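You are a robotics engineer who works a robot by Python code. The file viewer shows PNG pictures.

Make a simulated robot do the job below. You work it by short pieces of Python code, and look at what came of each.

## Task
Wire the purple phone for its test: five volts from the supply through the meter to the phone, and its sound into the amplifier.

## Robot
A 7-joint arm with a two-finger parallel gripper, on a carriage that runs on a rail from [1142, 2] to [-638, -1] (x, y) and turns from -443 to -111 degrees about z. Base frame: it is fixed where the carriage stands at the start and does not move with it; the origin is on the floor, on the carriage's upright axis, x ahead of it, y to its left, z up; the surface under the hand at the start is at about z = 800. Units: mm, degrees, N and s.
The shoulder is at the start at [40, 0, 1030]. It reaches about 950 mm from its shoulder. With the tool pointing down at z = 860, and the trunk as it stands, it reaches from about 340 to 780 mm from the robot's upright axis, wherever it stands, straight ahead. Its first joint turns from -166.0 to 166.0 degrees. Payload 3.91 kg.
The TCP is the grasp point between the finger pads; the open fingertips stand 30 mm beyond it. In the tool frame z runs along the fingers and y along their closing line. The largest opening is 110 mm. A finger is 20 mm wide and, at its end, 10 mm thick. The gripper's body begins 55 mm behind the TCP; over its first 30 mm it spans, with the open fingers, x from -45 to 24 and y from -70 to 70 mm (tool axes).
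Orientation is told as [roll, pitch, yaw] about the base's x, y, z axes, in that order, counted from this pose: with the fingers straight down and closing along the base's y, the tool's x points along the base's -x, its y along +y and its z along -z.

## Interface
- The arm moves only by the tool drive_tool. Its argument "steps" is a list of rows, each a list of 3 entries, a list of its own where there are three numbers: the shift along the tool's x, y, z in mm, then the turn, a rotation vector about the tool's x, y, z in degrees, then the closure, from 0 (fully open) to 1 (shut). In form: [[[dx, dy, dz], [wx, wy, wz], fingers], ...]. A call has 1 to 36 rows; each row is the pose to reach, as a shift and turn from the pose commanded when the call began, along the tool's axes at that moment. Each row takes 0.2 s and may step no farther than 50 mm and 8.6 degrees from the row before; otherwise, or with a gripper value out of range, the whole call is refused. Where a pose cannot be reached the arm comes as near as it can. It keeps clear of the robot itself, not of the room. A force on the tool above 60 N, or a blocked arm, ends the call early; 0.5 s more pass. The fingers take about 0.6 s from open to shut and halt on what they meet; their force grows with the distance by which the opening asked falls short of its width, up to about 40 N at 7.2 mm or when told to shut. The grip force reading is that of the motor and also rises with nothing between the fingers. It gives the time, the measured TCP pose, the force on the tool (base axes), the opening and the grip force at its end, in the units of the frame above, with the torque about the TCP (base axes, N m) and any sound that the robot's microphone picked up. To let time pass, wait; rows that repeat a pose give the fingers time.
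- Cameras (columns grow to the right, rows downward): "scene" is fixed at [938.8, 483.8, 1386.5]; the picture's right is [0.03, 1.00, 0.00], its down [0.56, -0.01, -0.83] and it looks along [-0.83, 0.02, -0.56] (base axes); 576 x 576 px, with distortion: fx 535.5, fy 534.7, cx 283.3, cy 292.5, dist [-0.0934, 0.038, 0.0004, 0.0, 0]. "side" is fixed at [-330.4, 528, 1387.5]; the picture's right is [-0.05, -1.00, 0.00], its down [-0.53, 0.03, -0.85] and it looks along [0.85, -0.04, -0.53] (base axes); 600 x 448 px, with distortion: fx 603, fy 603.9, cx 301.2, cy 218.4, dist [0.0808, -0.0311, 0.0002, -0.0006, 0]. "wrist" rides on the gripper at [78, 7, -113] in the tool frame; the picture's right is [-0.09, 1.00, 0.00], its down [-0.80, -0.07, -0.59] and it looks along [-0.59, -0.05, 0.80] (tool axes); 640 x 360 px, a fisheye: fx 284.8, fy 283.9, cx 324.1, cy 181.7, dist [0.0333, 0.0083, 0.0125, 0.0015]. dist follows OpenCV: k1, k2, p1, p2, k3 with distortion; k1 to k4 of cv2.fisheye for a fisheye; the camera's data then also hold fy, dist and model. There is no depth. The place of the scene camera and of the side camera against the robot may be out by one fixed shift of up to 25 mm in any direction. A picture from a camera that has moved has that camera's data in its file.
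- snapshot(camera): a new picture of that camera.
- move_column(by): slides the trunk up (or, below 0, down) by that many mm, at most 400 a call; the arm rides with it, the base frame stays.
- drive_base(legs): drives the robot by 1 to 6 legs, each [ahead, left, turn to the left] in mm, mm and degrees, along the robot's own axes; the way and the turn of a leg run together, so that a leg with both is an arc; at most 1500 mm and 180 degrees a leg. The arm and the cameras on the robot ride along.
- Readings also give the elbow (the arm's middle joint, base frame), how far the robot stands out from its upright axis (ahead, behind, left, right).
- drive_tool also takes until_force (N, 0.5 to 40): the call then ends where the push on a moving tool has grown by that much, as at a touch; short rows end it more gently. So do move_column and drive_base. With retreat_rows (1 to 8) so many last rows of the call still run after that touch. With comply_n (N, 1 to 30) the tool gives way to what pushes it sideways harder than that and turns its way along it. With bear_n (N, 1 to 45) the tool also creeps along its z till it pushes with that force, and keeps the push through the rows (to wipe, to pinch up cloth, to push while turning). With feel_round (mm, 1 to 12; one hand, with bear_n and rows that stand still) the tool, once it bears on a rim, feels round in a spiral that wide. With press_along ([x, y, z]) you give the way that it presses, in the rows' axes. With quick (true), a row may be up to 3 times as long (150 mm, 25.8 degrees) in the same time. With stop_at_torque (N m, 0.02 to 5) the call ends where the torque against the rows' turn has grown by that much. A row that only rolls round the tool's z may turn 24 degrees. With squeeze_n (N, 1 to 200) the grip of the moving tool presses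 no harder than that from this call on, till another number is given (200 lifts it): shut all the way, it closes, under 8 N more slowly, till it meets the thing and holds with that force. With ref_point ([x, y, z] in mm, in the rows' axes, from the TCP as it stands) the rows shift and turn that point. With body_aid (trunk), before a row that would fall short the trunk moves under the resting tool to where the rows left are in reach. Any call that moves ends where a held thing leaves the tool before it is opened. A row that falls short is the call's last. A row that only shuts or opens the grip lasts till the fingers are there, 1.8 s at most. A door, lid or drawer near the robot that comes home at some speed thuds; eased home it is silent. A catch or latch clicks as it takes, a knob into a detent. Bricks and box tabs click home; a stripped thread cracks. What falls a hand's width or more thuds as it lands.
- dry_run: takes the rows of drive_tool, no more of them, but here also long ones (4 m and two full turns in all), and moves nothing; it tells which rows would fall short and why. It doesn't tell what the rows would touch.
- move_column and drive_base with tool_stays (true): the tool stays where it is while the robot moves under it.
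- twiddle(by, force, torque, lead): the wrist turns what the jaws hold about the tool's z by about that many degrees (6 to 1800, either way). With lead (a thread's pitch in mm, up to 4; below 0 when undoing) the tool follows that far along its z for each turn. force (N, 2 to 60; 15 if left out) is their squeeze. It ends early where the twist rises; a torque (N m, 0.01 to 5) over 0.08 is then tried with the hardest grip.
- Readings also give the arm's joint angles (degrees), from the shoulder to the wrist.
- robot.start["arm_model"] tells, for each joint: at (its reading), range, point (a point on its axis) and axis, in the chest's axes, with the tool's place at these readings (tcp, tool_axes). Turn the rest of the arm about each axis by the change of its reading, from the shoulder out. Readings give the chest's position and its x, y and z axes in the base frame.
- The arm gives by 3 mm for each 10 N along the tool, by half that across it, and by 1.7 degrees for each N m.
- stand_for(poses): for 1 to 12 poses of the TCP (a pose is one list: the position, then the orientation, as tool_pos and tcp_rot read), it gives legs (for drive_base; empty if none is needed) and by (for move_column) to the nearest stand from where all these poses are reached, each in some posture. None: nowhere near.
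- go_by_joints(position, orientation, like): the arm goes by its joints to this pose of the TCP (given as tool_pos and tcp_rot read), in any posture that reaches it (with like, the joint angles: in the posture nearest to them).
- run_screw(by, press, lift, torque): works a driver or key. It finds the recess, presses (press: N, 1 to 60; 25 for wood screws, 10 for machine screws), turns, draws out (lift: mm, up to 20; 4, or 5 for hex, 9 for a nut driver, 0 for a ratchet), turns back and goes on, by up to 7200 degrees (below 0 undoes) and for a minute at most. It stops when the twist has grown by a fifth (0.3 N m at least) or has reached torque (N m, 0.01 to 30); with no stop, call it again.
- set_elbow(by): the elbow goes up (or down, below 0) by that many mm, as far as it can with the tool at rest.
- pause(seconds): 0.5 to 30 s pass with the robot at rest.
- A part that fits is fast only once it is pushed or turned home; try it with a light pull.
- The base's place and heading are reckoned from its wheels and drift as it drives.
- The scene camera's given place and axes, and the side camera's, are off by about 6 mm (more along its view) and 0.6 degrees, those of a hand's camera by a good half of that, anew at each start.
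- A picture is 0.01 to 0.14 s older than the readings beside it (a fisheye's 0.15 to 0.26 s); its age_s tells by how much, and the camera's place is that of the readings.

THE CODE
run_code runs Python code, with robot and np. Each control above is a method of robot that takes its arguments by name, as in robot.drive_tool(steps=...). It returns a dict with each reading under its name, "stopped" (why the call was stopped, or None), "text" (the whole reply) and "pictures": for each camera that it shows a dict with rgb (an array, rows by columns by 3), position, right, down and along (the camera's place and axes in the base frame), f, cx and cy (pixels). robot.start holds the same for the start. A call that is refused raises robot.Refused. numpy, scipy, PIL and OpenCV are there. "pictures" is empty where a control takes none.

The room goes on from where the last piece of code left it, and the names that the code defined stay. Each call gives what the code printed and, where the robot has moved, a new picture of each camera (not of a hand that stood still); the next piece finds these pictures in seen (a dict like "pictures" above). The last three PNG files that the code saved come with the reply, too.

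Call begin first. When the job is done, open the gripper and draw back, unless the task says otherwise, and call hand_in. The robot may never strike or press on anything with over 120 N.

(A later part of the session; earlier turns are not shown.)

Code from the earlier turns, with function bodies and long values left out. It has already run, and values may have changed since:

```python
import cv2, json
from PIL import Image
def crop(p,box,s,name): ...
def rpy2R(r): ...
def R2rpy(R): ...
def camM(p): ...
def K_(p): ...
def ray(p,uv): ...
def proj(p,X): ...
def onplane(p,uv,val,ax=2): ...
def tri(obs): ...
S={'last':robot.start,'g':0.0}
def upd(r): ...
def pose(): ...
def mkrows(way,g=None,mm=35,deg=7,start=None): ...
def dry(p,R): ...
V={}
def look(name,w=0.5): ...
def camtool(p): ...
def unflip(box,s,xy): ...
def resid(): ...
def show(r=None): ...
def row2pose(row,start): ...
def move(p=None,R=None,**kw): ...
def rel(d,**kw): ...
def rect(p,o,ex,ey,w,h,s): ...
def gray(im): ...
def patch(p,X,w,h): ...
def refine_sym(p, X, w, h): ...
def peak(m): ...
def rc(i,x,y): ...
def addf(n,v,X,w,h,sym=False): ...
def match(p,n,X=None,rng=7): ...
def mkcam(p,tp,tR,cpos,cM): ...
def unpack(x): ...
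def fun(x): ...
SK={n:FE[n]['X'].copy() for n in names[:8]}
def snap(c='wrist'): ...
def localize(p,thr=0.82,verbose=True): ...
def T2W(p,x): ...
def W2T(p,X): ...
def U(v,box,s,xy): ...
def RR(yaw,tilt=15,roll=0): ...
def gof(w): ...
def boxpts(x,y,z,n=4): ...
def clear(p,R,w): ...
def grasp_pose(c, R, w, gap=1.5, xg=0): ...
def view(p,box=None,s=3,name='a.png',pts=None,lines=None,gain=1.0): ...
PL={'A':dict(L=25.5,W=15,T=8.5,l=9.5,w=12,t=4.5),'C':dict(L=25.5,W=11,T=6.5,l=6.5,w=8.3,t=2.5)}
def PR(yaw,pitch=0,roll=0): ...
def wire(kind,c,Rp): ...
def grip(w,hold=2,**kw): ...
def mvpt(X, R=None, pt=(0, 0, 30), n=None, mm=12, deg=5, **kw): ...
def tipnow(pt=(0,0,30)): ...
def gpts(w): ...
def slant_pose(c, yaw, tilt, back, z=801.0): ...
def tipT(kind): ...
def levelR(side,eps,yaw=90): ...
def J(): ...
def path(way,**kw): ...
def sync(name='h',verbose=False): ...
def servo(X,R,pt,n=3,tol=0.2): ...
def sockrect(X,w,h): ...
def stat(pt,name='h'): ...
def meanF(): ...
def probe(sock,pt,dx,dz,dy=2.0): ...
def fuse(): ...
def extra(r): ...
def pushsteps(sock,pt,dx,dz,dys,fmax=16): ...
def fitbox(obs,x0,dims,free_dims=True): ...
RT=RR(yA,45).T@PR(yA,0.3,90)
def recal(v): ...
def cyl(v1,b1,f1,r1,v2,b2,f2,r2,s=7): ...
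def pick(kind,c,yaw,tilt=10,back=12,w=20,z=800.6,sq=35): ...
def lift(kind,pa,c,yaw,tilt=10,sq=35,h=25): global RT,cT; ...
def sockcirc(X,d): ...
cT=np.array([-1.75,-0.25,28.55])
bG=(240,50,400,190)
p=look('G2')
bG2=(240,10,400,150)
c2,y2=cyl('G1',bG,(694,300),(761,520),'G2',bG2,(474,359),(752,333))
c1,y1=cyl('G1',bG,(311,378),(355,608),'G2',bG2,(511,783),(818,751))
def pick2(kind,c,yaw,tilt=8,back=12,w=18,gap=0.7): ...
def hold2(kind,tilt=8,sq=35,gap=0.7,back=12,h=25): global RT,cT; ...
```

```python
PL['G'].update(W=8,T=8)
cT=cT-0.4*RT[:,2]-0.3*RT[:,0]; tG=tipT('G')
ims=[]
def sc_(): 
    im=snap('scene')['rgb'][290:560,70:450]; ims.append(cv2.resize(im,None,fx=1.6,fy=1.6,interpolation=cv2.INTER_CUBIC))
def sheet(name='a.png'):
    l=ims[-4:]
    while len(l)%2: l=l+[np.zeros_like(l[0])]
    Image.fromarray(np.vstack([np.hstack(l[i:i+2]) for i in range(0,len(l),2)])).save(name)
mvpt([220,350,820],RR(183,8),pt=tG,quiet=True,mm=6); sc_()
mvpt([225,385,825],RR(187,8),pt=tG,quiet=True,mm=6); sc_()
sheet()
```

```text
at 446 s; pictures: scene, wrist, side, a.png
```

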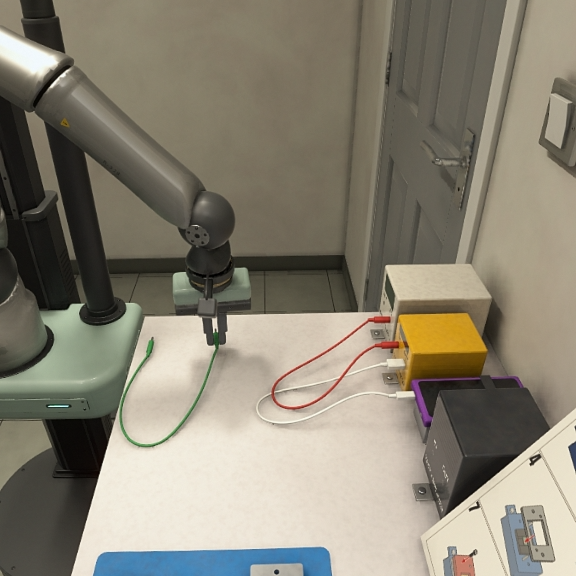

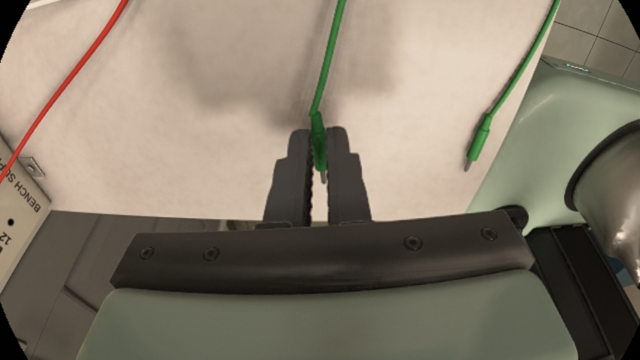

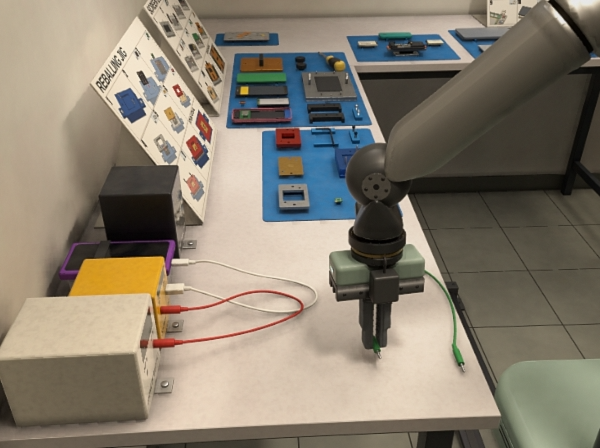

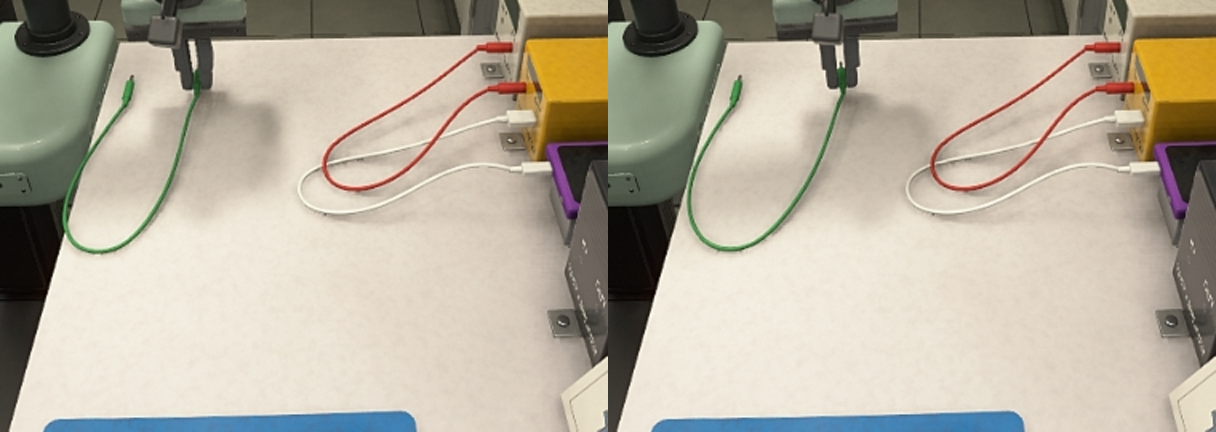

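```python
ims=[]
mvpt([255,450,870],RR(182,8),pt=tG,quiet=True,mm=8); sc_()
mvpt([310,510,900],RR(165,8),pt=tG,quiet=True,mm=8); sc_()
sheet()
```

```text
at 451 s; pictures: scene, wrist, side, a.png
```

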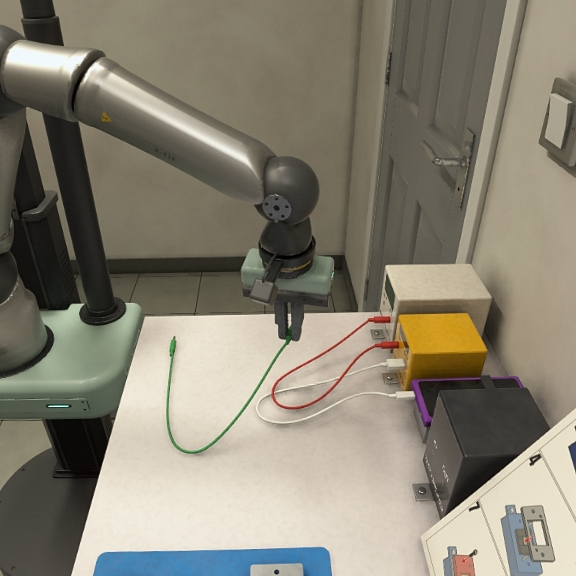

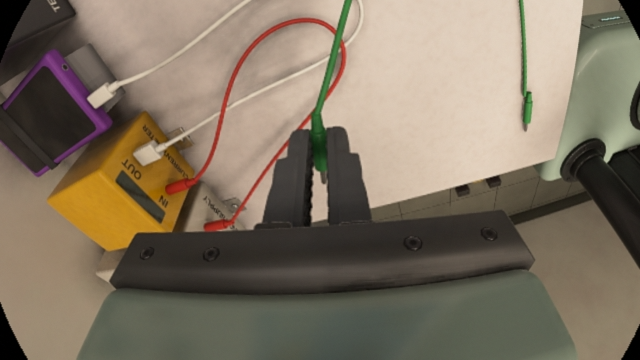

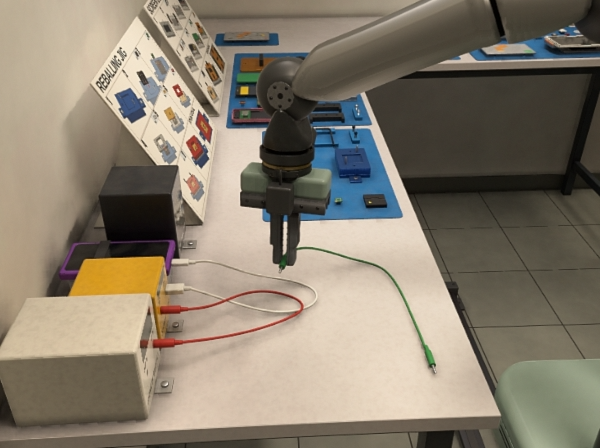

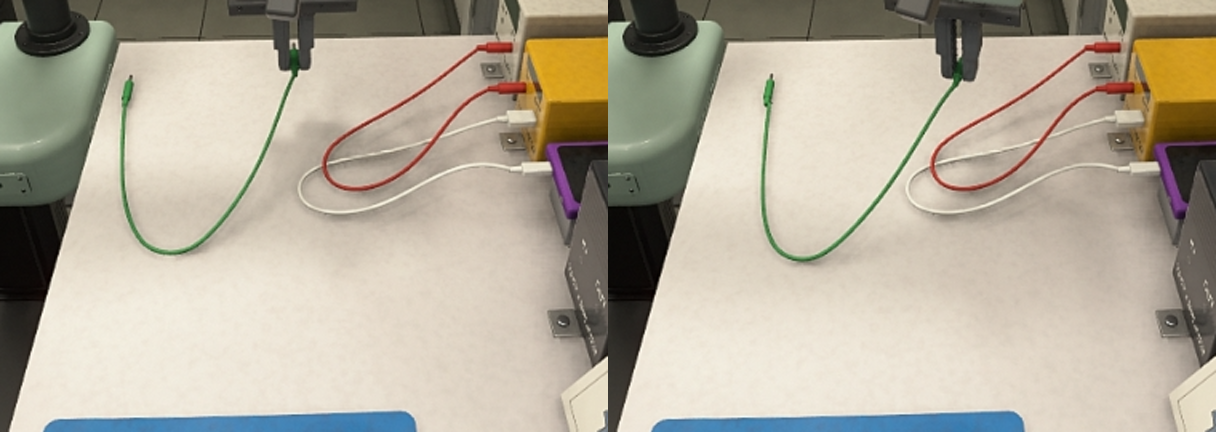

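```python
ims=[]
Ri=PR(90)@RT.T; print(clear(SK['aI']+[0,14.5,0]-Ri@tG,Ri,8))
print(robot.dry_run(steps=mkrows([(SK['aI']+[0,22,0]-Ri@tG,Ri)],start=S['cmd']))['text'])
mvpt([410,560,895],RR(135,8),pt=tG,quiet=True,mm=8); sc_()
mvpt([490,610,875],RR(105,8),pt=tG,quiet=True,mm=8); sc_()
mvpt([511,650,853],Ri,pt=tG,quiet=True,mm=8); sc_(); J()
sheet('c.png')
p=sync('h',True)
p=servo(SK['aI']+[0,-3,0],Ri,tG,n=2); show()
view(p,(280,120,370,210),10,'a.png',gain=2.2)
view(p,(280,120,370,210),10,'b.png',lines=wire('G',T2W(p,cT),p['tR']@RT)+sockcirc(SK['aI'],4),gain=2.2)
```

```text
{'f_table': 46.0, 'f_amp': 4.4, 'b_table': 128.3, 'b_amp': 9.9}
every row is in reach
J [-62.1, 49.3, -1.6, 55.6, 5.5, 68.0, -30.7] elbow [335.5, 276.5, 1139.5]
loc n 12 corr [-0.09  0.37  0.05 -0.03  0.01  0.07] rms 0.08 tp [510.21 617.35 880.82] rpy [-0.04 -8.02 90.11] tp-cmd [-0.39  0.33 -0.15]
err [ 0.23 -0.21  0.03] [ 0.1  -0.03  0.11]
err [ 0.26 -0.22  0.05] [ 0.09 -0.03  0.1 ]
t 465.0 pos [511.5, 632.7, 876.6] rot [-0.1, -8.1, 90.1] F [0.4, 0.0, 0.1] M [0.03, 0.02, 0.0] open 7.8 ff 33.2 stop None res [-0.35 -1.08 -0.52  0.01 -0.06 -0.02]
   > mean force: [-0.03, 0.09, -0.54]
at 465 s; pictures: scene, wrist, side, c.png, a.png, b.png
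```

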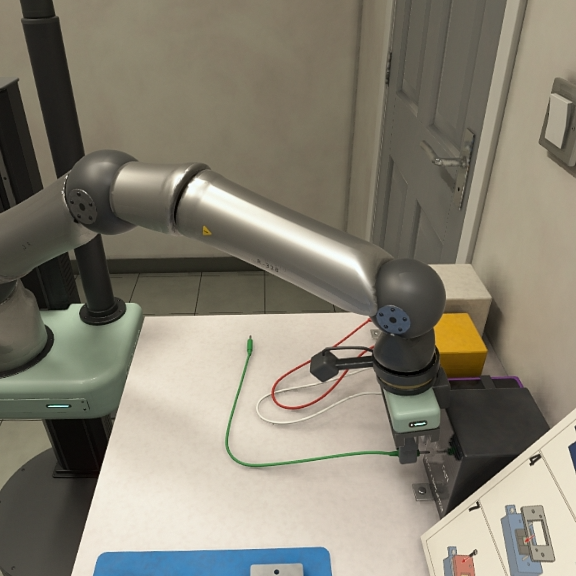

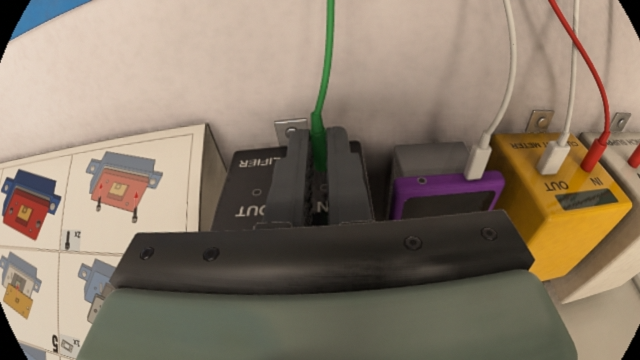

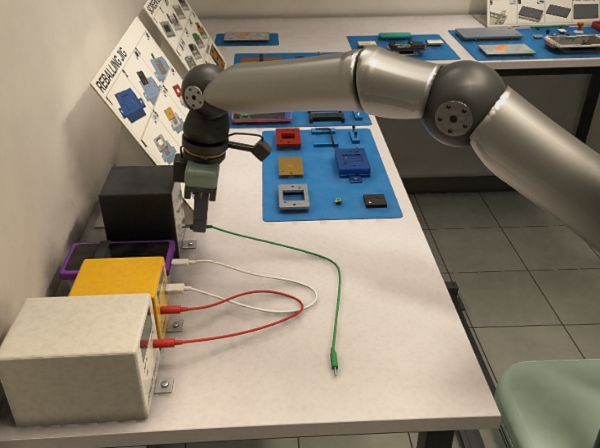

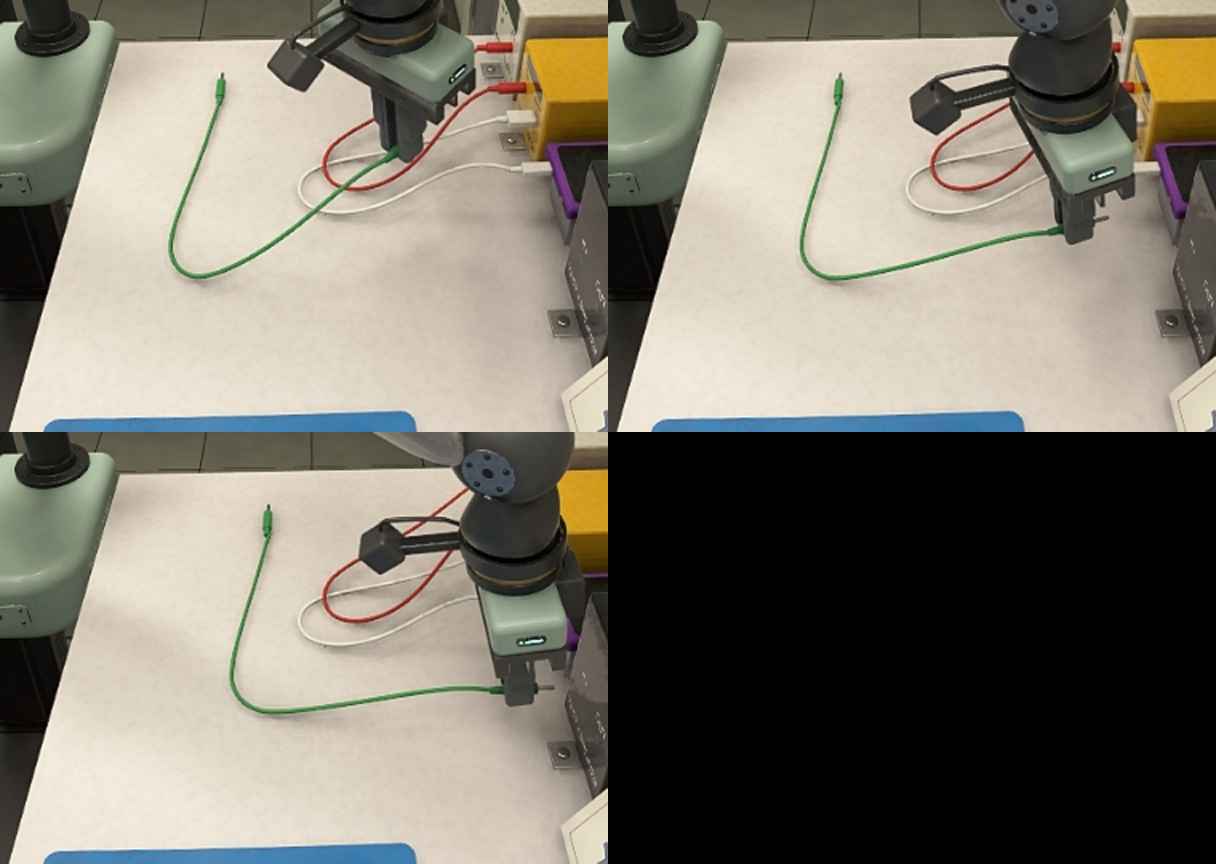

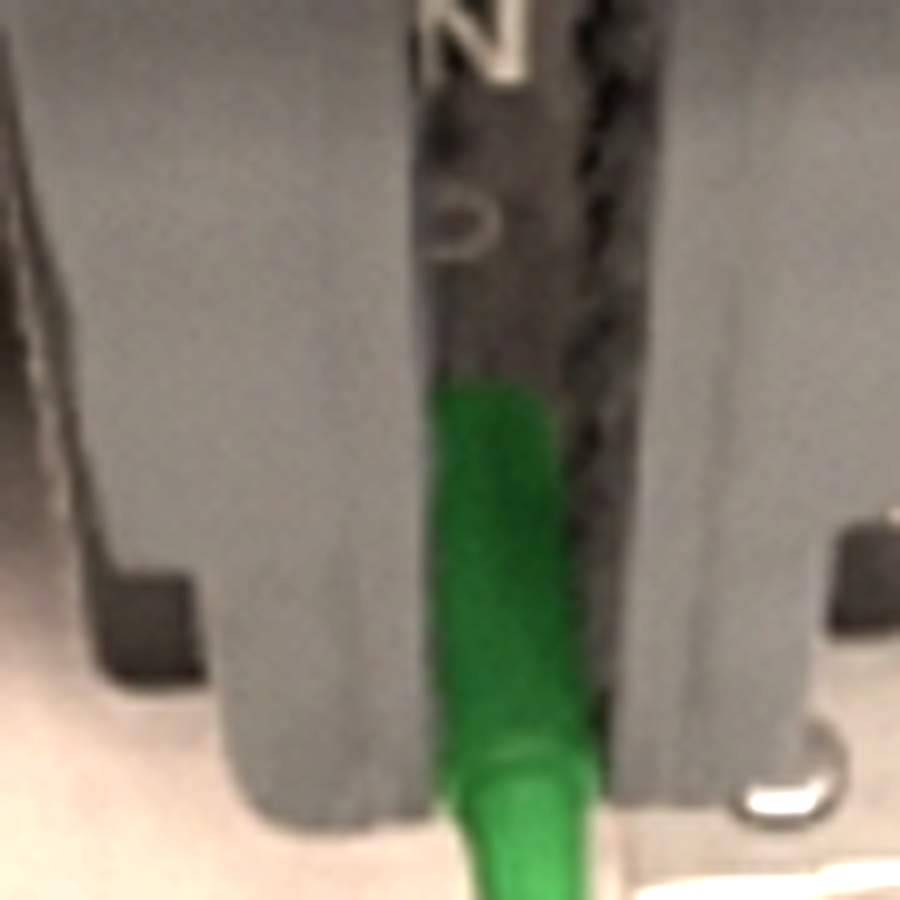

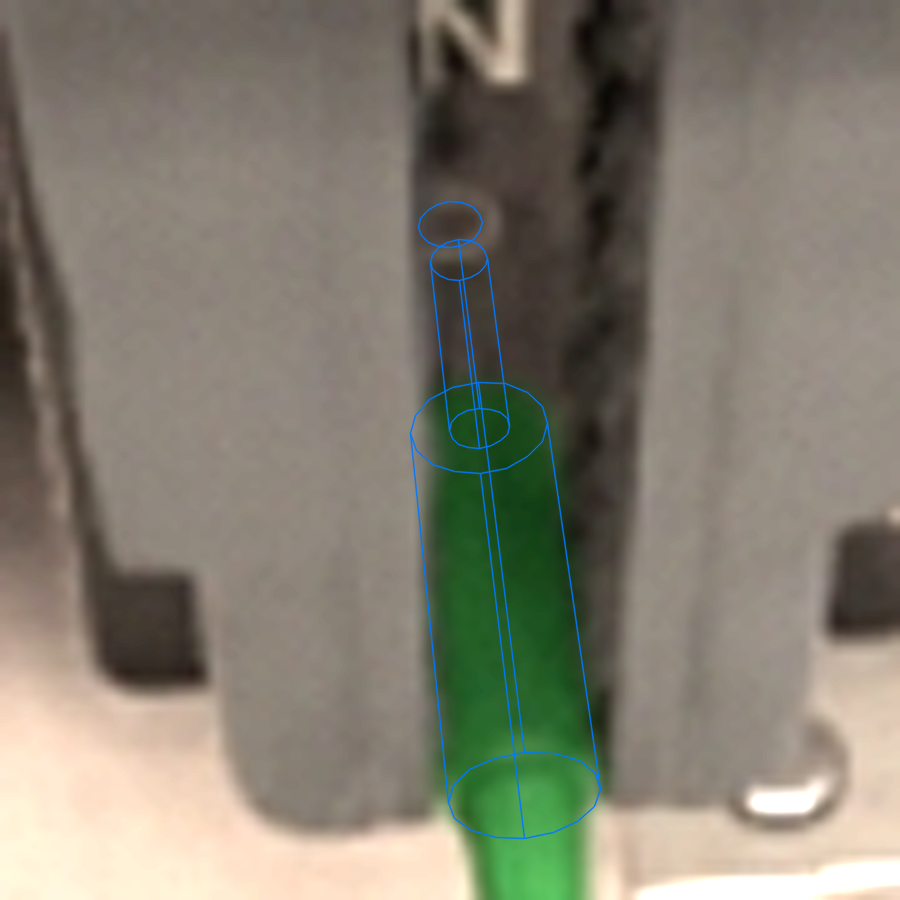

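```python
S['nofilt']=True
p=pushsteps(SK['aI'],tG,0,0,[-1,1,2.5,4,5.5,7,8.5,10,11.5,13,14.5,16,17,18,19,20,21],fmax=17)
view(p,(280,120,370,210),10,'a.png',gain=2)
crop(snap('side'),(150,190,230,260),12,'c.png')
```

```text
-1 tip [-0.06 -0.84 -0.33] read [-0.85 -0.7  -0.17] F [-0.03  0.03 -0.29] open 7.8 [] []
1 tip [ 0.1   1.44 -0.51] read [0.75 1.1  0.13] F [-0.35 -0.17 -0.19] open 7.8 [] []
2.5 tip [-0.26  2.86 -0.23] read [-1.25  2.2   0.13] F [ 0.12 -0.24 -0.25] open 7.8 [] []
4 tip [ 0.07  3.58 -0.54] read [0.11 4.25 0.07] F [ 0.64 -0.63 -0.99] open 7.8 [] []
5.5 tip [ 0.11  5.12 -0.53] read [ 0.64  5.25 -0.74] F [-0.57 -3.04 -0.69] open 7.8 [] []
7 tip [ 0.13  6.02 -0.65] read [ 0.24  5.7  -0.4 ] F [-0.07 -4.37 -0.06] open 7.8 [] []
8.5 tip [ 0.08  7.62 -0.48] read [-1.56  6.75 -0.34] F [ 0.26 -3.04  0.22] open 7.8 [] []
10 tip [ 0.12  8.68 -0.56] read [0.24 8.4  0.2 ] F [ 0.04 -3.9  -0.13] open 7.8 [] []
11.5 tip [ 0.15  9.64 -0.58] read [0.08 9.4  0.39] F [-0.3  -7.29  0.2 ] open 7.8 [] []
13 tip [ 0.16 10.08 -0.6 ] read [0.08 9.75 0.33] F [-1.   -8.76 -0.36] open 7.8 [] []
14.5 tip [ 0.16 10.93 -0.59] read [ 0.14 11.2  -0.53] F [ -1.34 -11.13   0.64] open 7.8 [] []
16 tip [ 0.16 13.36 -0.57] read [ 1.28 13.01 -0.53] F [-1.04 -9.22  0.31] open 7.8 [] []
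17 tip [ 0.18 14.34 -0.56] read [ 0.08 13.81  0.07] F [-0.73 -9.3   0.1 ] open 7.8 ['heard: snap'] []
18 tip [ 0.17 15.08 -0.53] read [ 0.48 14.86  0.33] F [-0.33 -8.64  0.01] open 7.8 [] []
19 tip [ 0.18 15.11 -0.58] read [ 0.58 14.91  0.37] F [ -1.32 -11.68  -0.3 ] open 7.8 [] []
20 tip [ 0.2  15.14 -0.64] read [ 0.47 14.86  0.3 ] F [ -2.39 -14.71  -0.04] open 7.8 [] []
21 tip [ 0.21 15.14 -0.65] read [ 0.45 14.91  0.24] F [ -2.49 -17.02   0.58] open 7.8 [] []
at 487 s; pictures: scene, wrist, side, a.png, c.png
```

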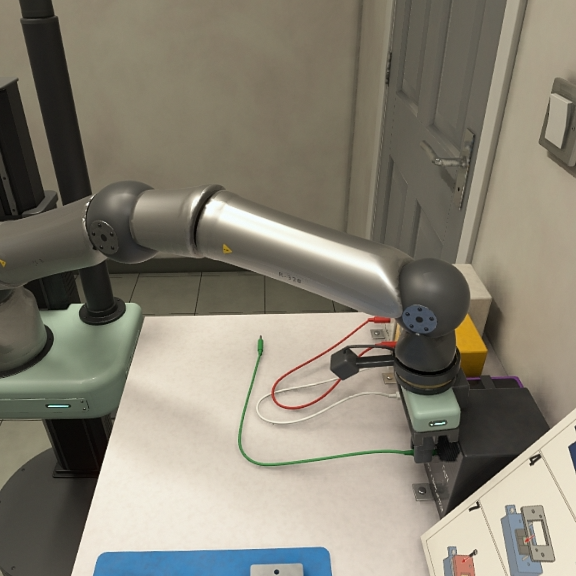

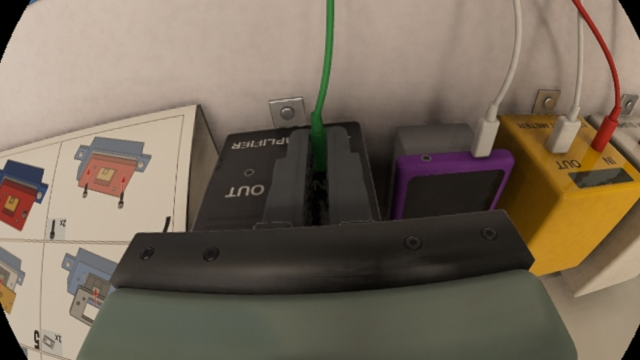

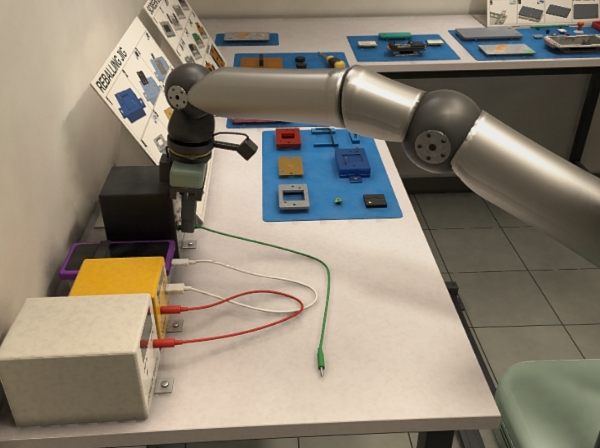

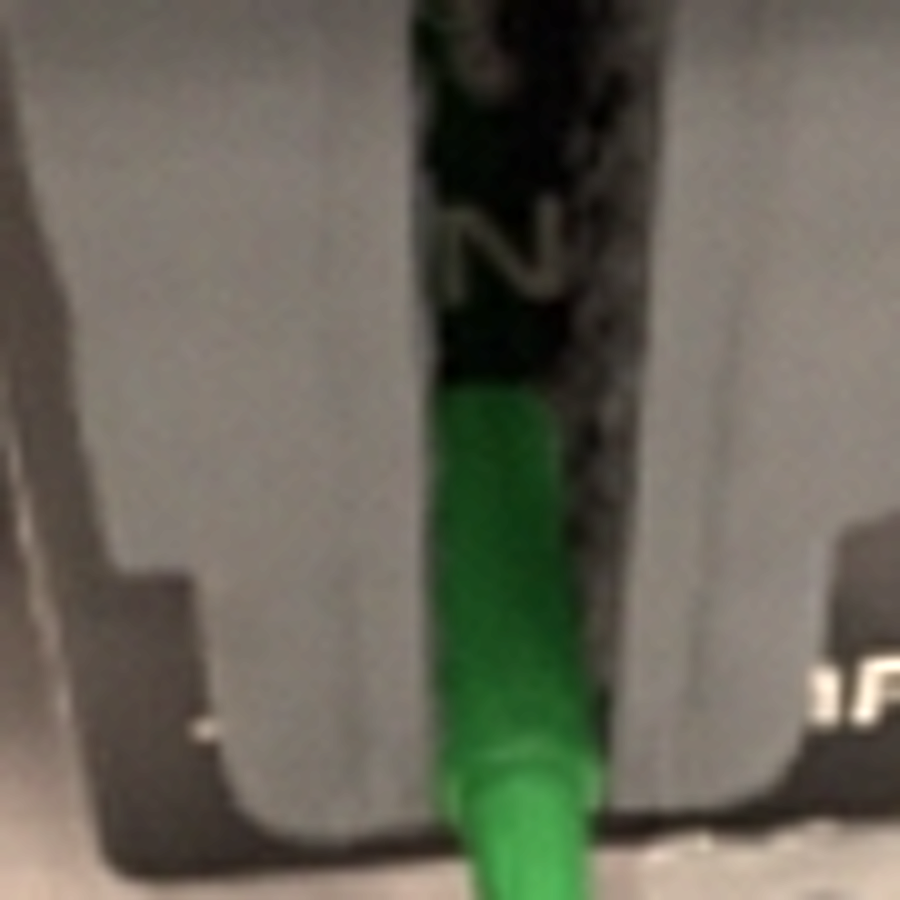

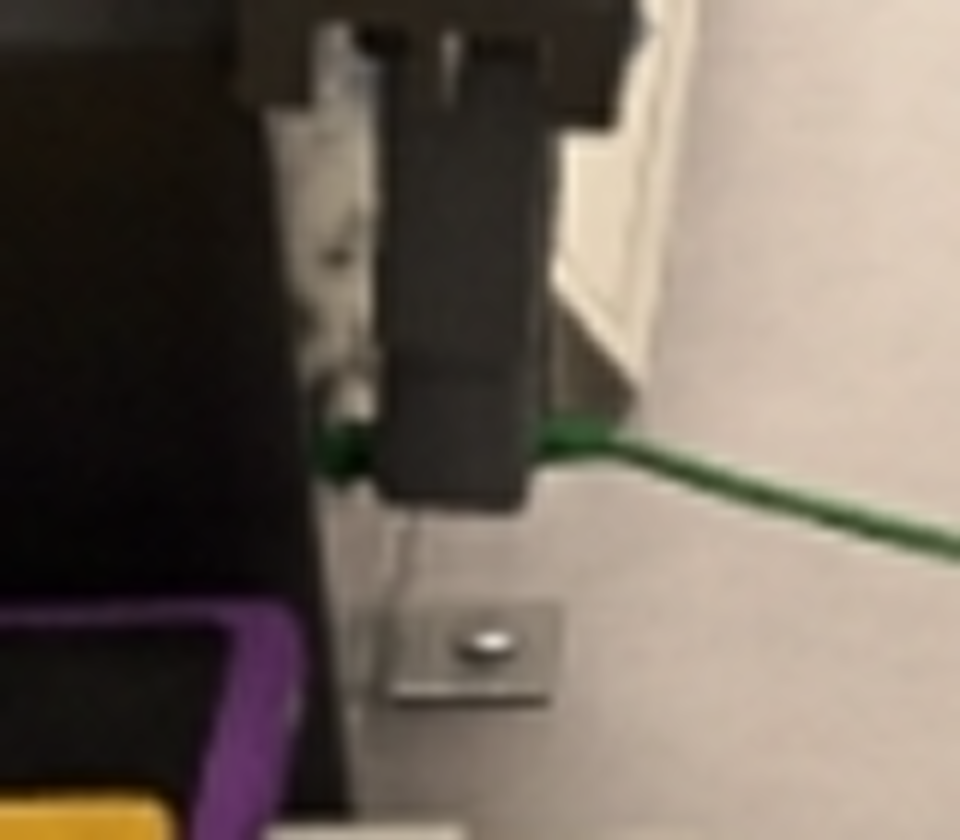

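```python
p=pushsteps(SK['aI'],tG,0,-0.3,[17,15,13.8,17,15.2],fmax=30)
grip(17); S['nofilt']=False
rel([0,-6,50],mm=8,quiet=True)
mvpt([470,580,920],RR(95,10),g=gof(80),quiet=True,mm=25); p=sync('h',True)
mvpt([260,470,890],RR(170,0),quiet=True,mm=25); J()
mvpt([252,464,845],RR(178,0),quiet=True,mm=15); J()
p=V['G3']=localize(look('G3')); bG=(240,50,400,190); view(p,bG,7,'a.png')
mvpt([245,475,845],RR(95,15),quiet=True,mm=15); J()
p=V['G4']=localize(look('G4')); bG2=(240,30,400,170); view(p,bG2,7,'b.png')
```

```text
17 tip [ 0.19 15.13 -0.53] read [ 0.57 14.91  0.27] F [-0.89 -8.19 -0.35] open 7.8 [] []
15 tip [ 0.21 15.19 -0.55] read [ 0.58 14.9   0.4 ] F [ 0.26 -3.92 -0.44] open 7.8 [] []
13.8 tip [ 0.17 15.13 -0.46] read [ 0.41 14.85  0.36] F [0.36 0.05 0.08] open 7.8 [] []
17 tip [ 0.18 15.15 -0.53] read [ 0.47 14.95  0.34] F [-0.67 -6.09 -0.56] open 7.8 [] []
15.2 tip [ 0.17 15.14 -0.49] read [ 0.48 15.    0.42] F [ 1.34 -3.08 -0.59] open 7.8 [] []
t 494.9 pos [511.0, 653.2, 878.1] rot [-0.1, -7.9, 89.7] F [0.5, 0.1, -0.4] M [-0.01, 0.01, 0.02] open 16.6 ff 0.0 stop None res [-0.59  1.    1.32 -0.19 -0.06 -0.42]
   > mean force: [0.39, -0.47, -0.24]
loc n 10 corr [-0.68  0.47 -0.19 -0.03  0.1  -0.24] rms 0.07 tp [470.19 574.86 949.94] rpy [ 0.15 -9.88 94.55] tp-cmd [-0.41  0.21  0.23]
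J [-67.0, 17.5, 17.3, 103.4, -5.9, 60.1, -83.7] elbow [236.2, 142.3, 1273.7]
J [-68.6, 19.7, 16.3, 108.2, -6.7, 53.2, -90.1] elbow [239.9, 156.2, 1265.7]
loc n 8 corr [-0.08 -0.97 -0.3  -0.1  -0.11  0.16] rms 0.03 tp [251.92 463.46 875.14] rpy [  0.14   0.01 178.26] tp-cmd [-0.08 -0.68  0.02]
J [-76.7, 13.4, 5.2, 118.0, 4.0, 34.2, -16.4] elbow [213.9, 121.5, 1280.8]
few []
at 508 s; pictures: scene, wrist, side, a.png, b.png
```

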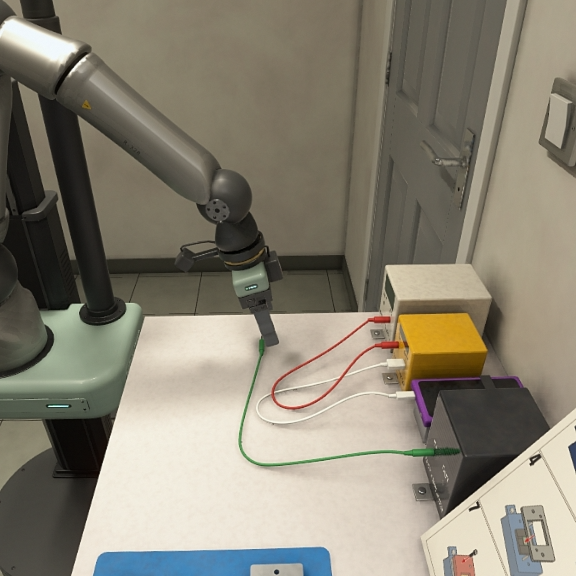

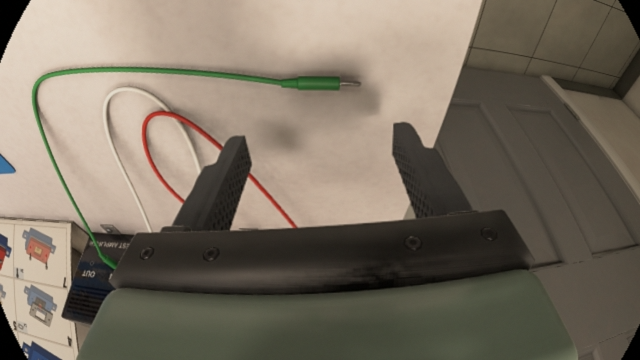

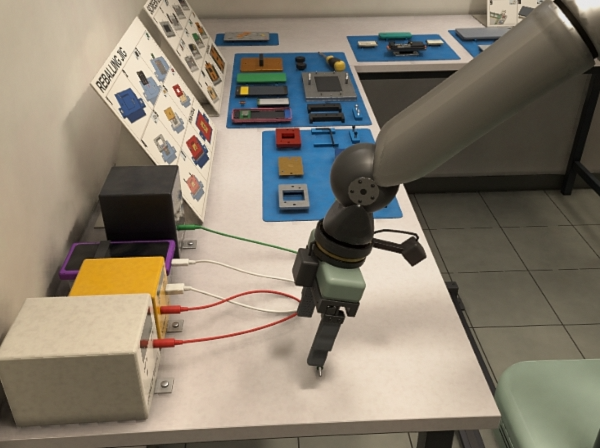

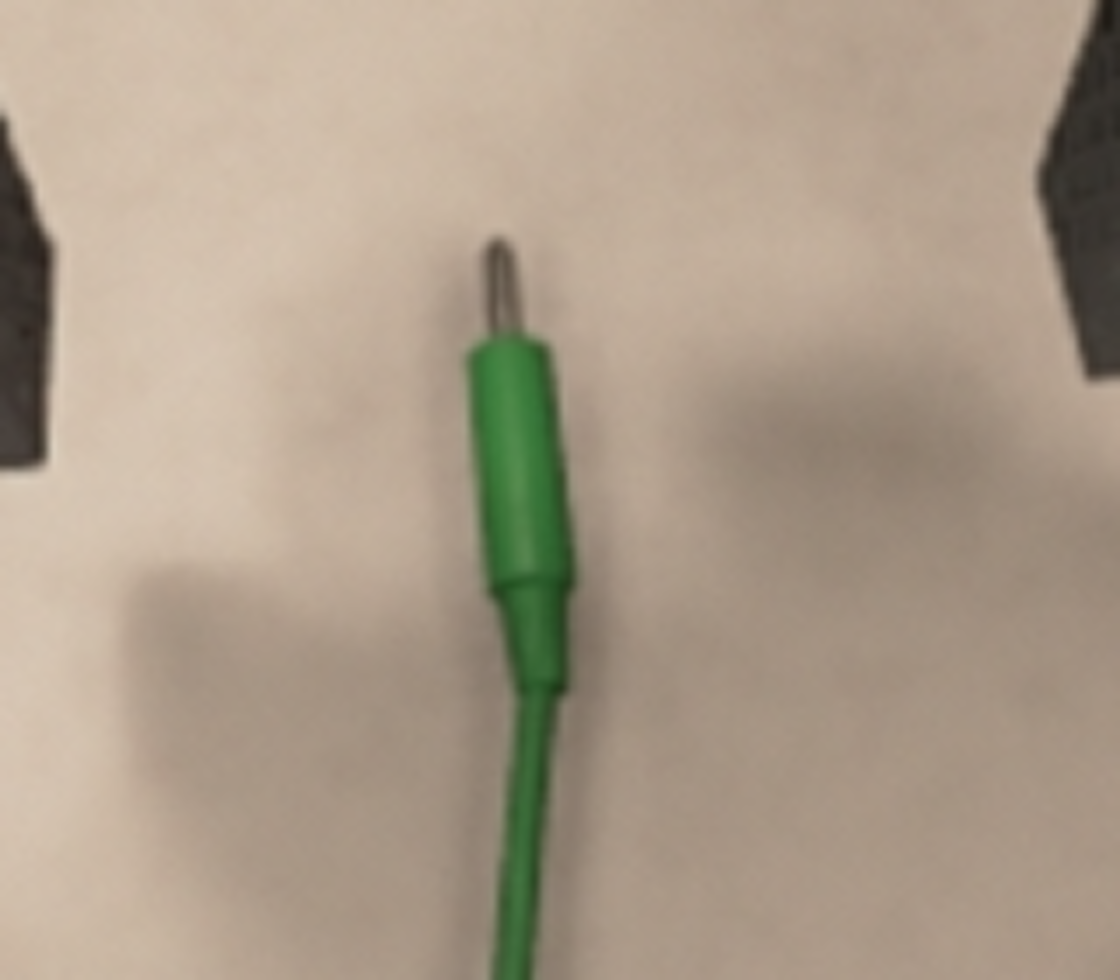

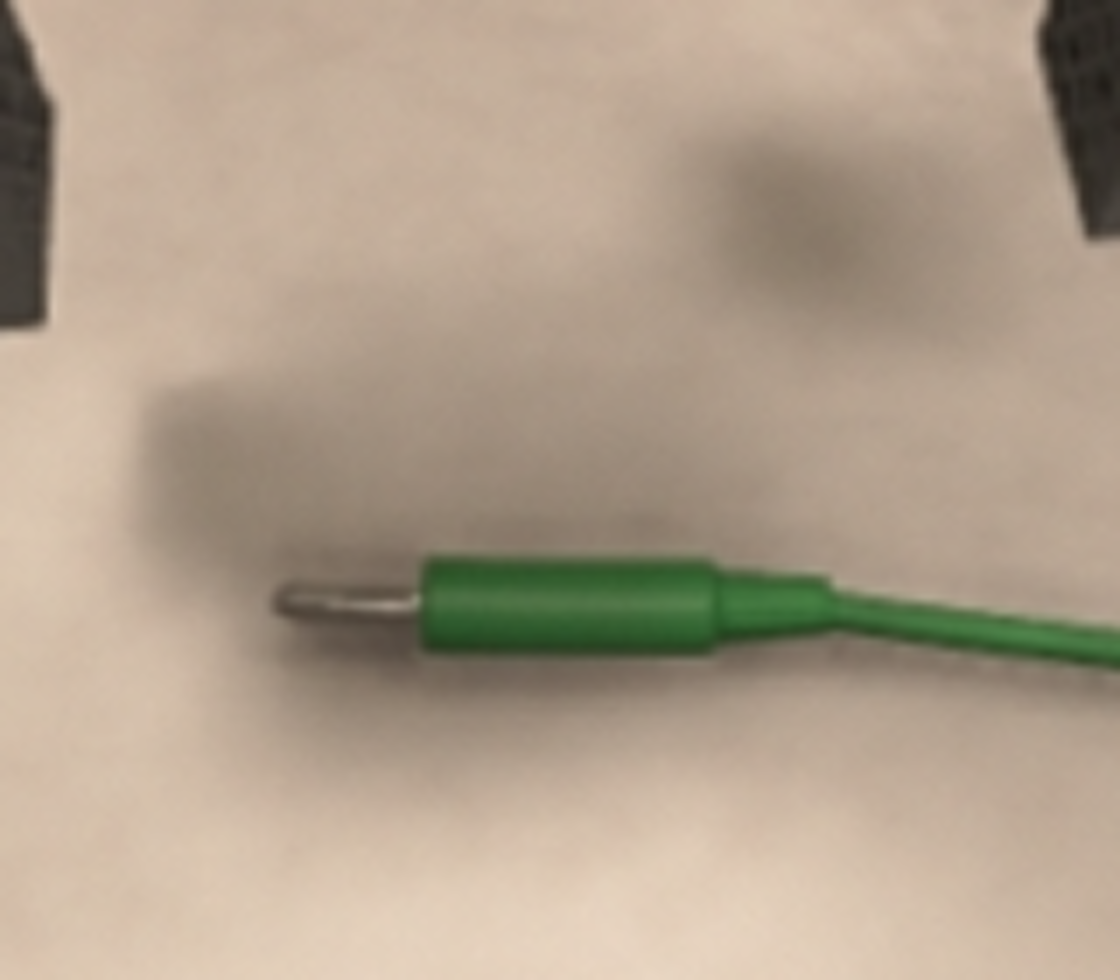

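```python
c1,y1=cyl('G3',bG,(508,355),(533,588),'G4',bG2,(421,605),(717,607))
mvpt([c1[0],c1[1],845],RR(140,8),quiet=True,g=gof(18))
mvpt([c1[0],c1[1],845],RR(y1,8),quiet=True)
pa=pick2('G',c1,y1); hold2('G',h=25)
```

```text
c [245.62 460.62 803.79] L 26.122792925588534 yaw 178.42423623984027 pitch -1.2734481649561311 [0.67 0.76] [0.16 0.17]
t 517.0 pos [251.8, 460.8, 831.2] rot [-0.1, -7.8, 178.3] F [-0.1, -0.4, 0.3] M [0.04, 0.02, 0.03] open 18.3 ff 0.1 stop stopped in row 10: the force on the tool changed by as much as was asked; the commanded pose now lies on the row's line, as far along as the tool got res [0. 0. 0. 0. 0. 0.]
   > stopped in row 10: the force on the tool changed by as much as was asked; the commanded pose now lies on the row's line, as far along as the tool got
t 518.2 pos [251.8, 460.1, 831.8] rot [-0.1, -7.8, 178.3] F [-0.3, 0.1, 0.1] M [0.0, 0.0, 0.01] open 18.3 ff 0.0 stop None res [-0.12 -0.25 -0.16  0.07 -0.15 -0.1 ]
   > mean force: [0.16, 0.08, 0.21]
J [-63.6, 23.8, 18.5, 111.0, 0.6, 47.2, -98.0] elbow [262.2, 174.0, 1254.2]
t 519.2 pos [250.9, 459.3, 830.9] rot [-0.1, -8.1, 178.4] F [-0.2, -0.6, -0.5] M [0.0, 0.02, 0.02] open 7.9 ff 32.9 stop None res [-1.02 -1.05 -1.06  0.08  0.15 -0.  ]
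   > mean force: [-0.19, 0.17, -0.22]
[-2.34 -0.25 28.4 ]
at 521 s; pictures: scene, wrist, side, a.png, b.png, c.png
```

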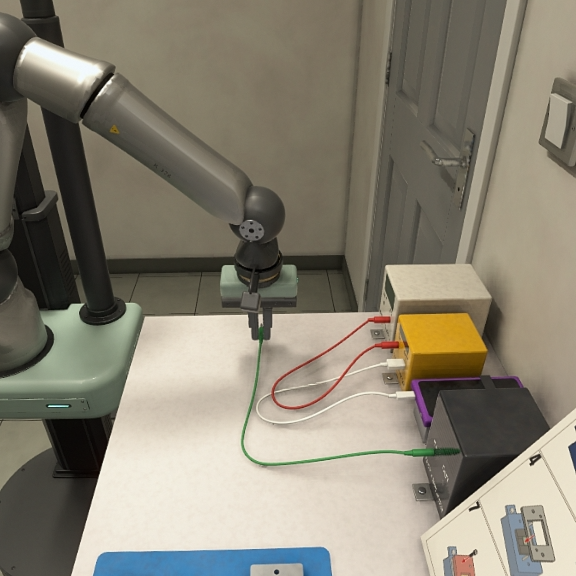

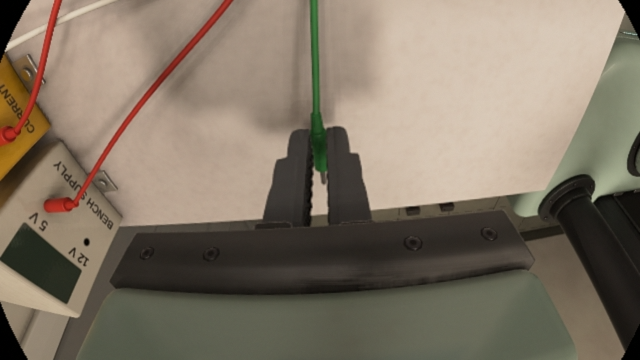

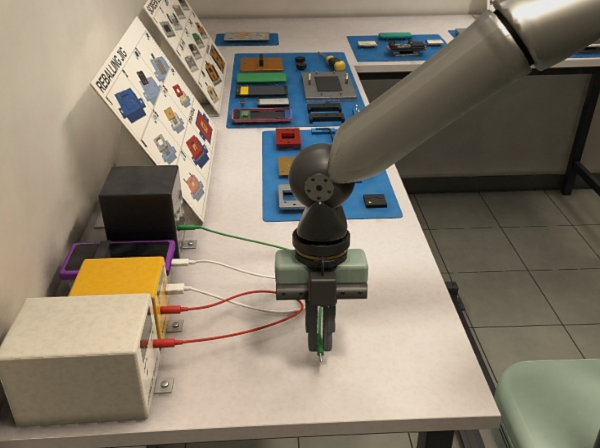

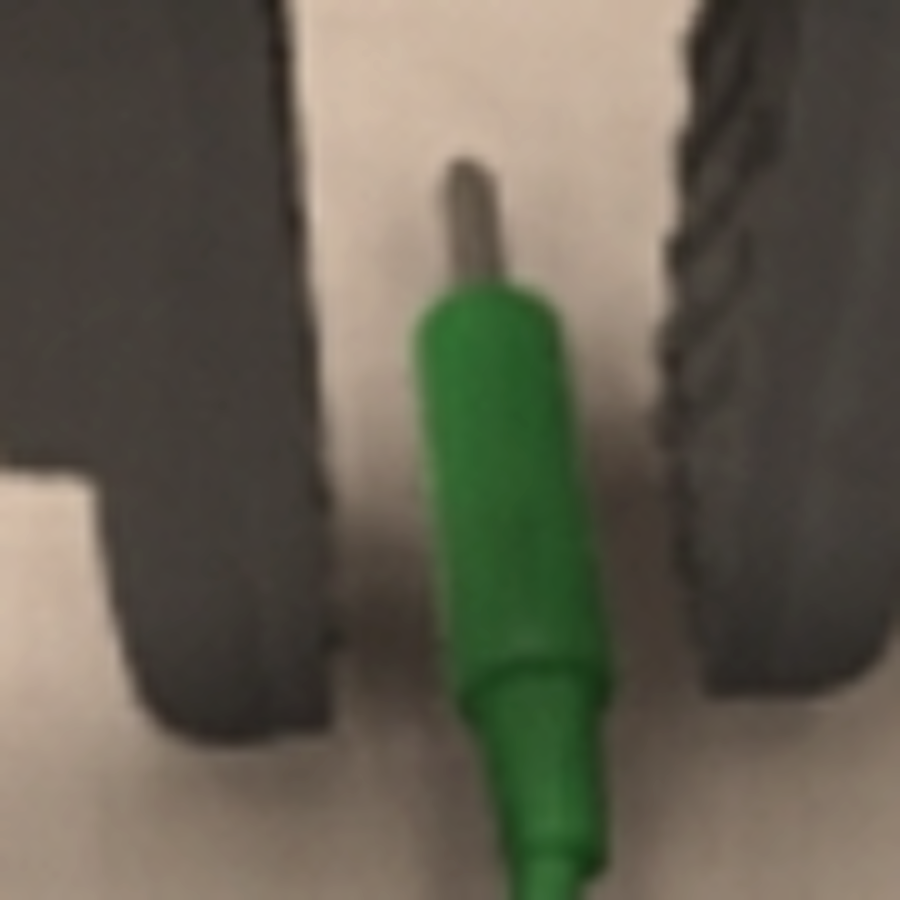

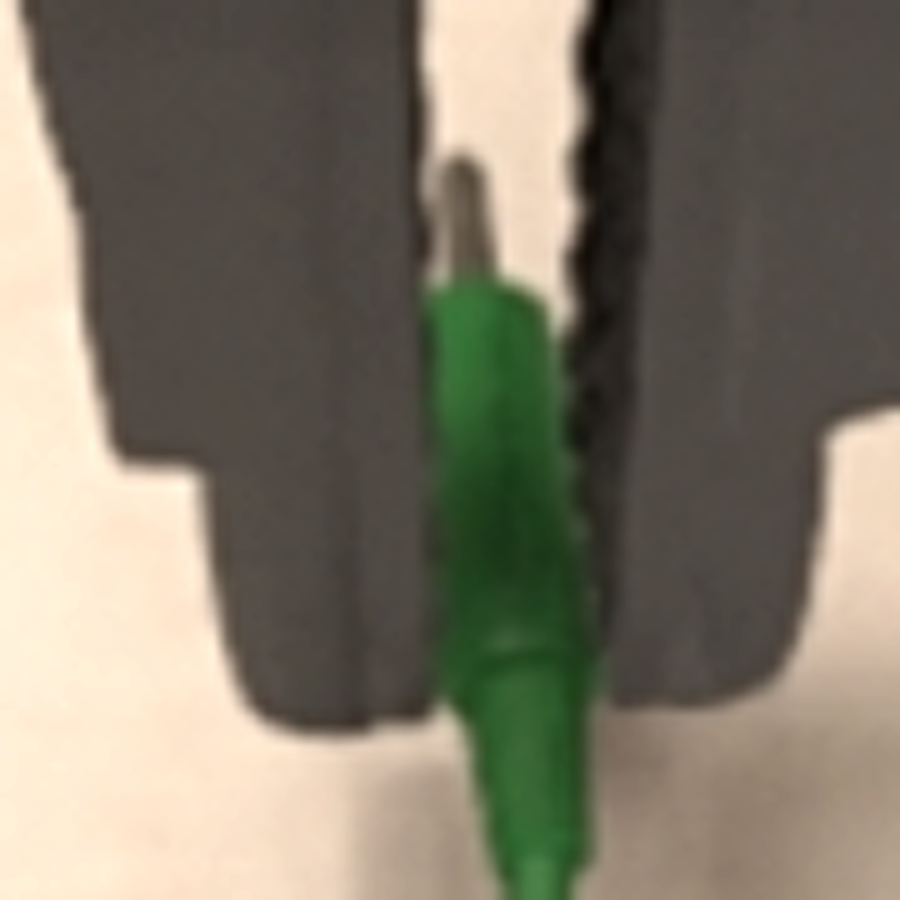

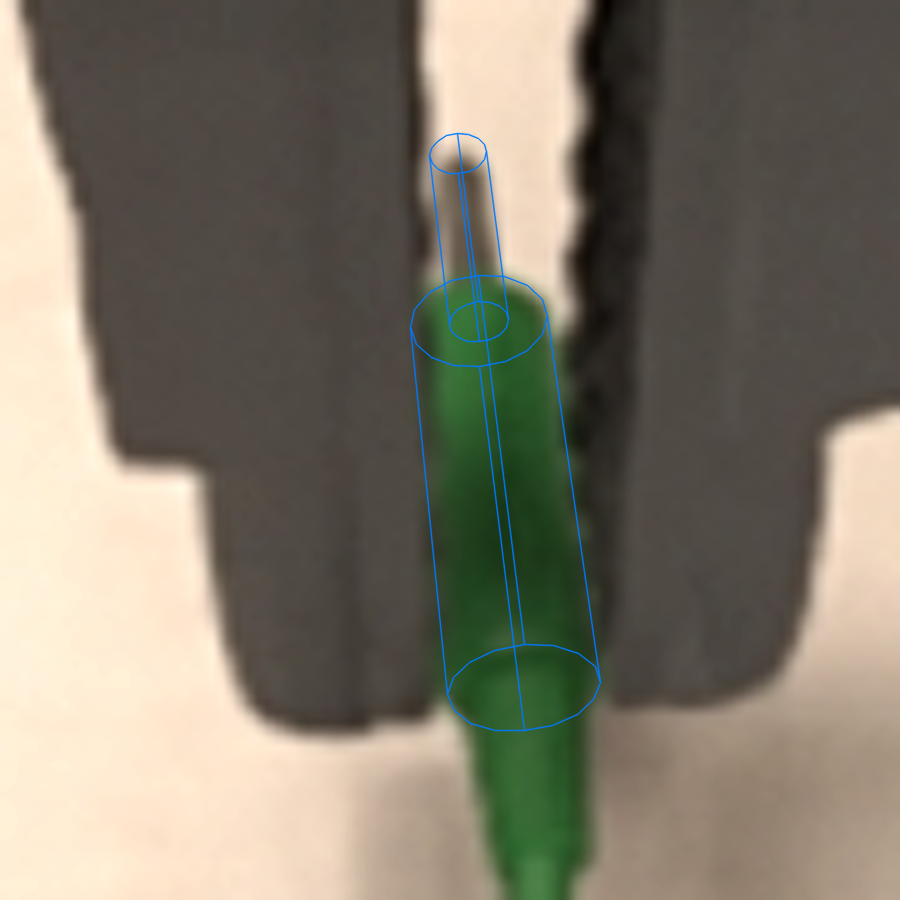

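```python
cT=cT+0.4*RT[:,2]-0.7*RT[:,0]; tG=tipT('G')
ims=[]
Ri=PR(90)@RT.T; print(clear(SK['pJ']+[0,14.5,0]-Ri@tG,Ri,8))
mvpt([245,480,895],RR(165,8),pt=tG,quiet=True,mm=8); sc_()
mvpt([330,570,905],RR(130,8),pt=tG,quiet=True,mm=8); sc_()
mvpt([440,630,890],RR(97,8),pt=tG,quiet=True,mm=8); sc_()
mvpt([450,650,853],Ri,pt=tG,quiet=True,mm=8); sc_(); J()
sheet('c.png')
p=sync('h',True)
p=servo(SK['pJ']+[0,-3,0],Ri,tG,n=2); show()
view(p,(280,120,370,210),10,'a.png',gain=1.8)
view(p,(280,120,370,210),10,'b.png',lines=wire('G',T2W(p,cT),p['tR']@RT)+sockcirc(SK['pJ'],4),gain=1.8)
```

```text
{'f_table': 45.4, 'f_ph': 4.0, 'b_table': 127.6, 'b_amp': 9.3}
J [-67.2, 44.4, -2.1, 64.8, 5.4, 63.8, -26.2] elbow [301.1, 270.3, 1164.7]
loc n 18 corr [-0.5   0.29 -0.6  -0.05  0.13 -0.04] rms 0.09 tp [449.45 618.1  879.37] rpy [ 0.22 -7.85 89.94] tp-cmd [-0.35  0.55 -0.89]
err [0.4  0.01 0.66] [ 0.06 -0.06 -0.02]
err [-0.14 -0.12 -0.25] [ 0.07 -0.07 -0.02]
t 535.8 pos [449.1, 634.4, 876.9] rot [-0.1, -8.1, 90.1] F [-0.8, -1.0, 0.3] M [0.04, -0.03, -0.02] open 7.9 ff 32.5 stop None res [-0.4   0.09  0.7   0.03 -0.03  0.1 ]
   > mean force: [-0.64, 0.34, -0.31]
at 536 s; pictures: scene, wrist, side, c.png, a.png, b.png
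```

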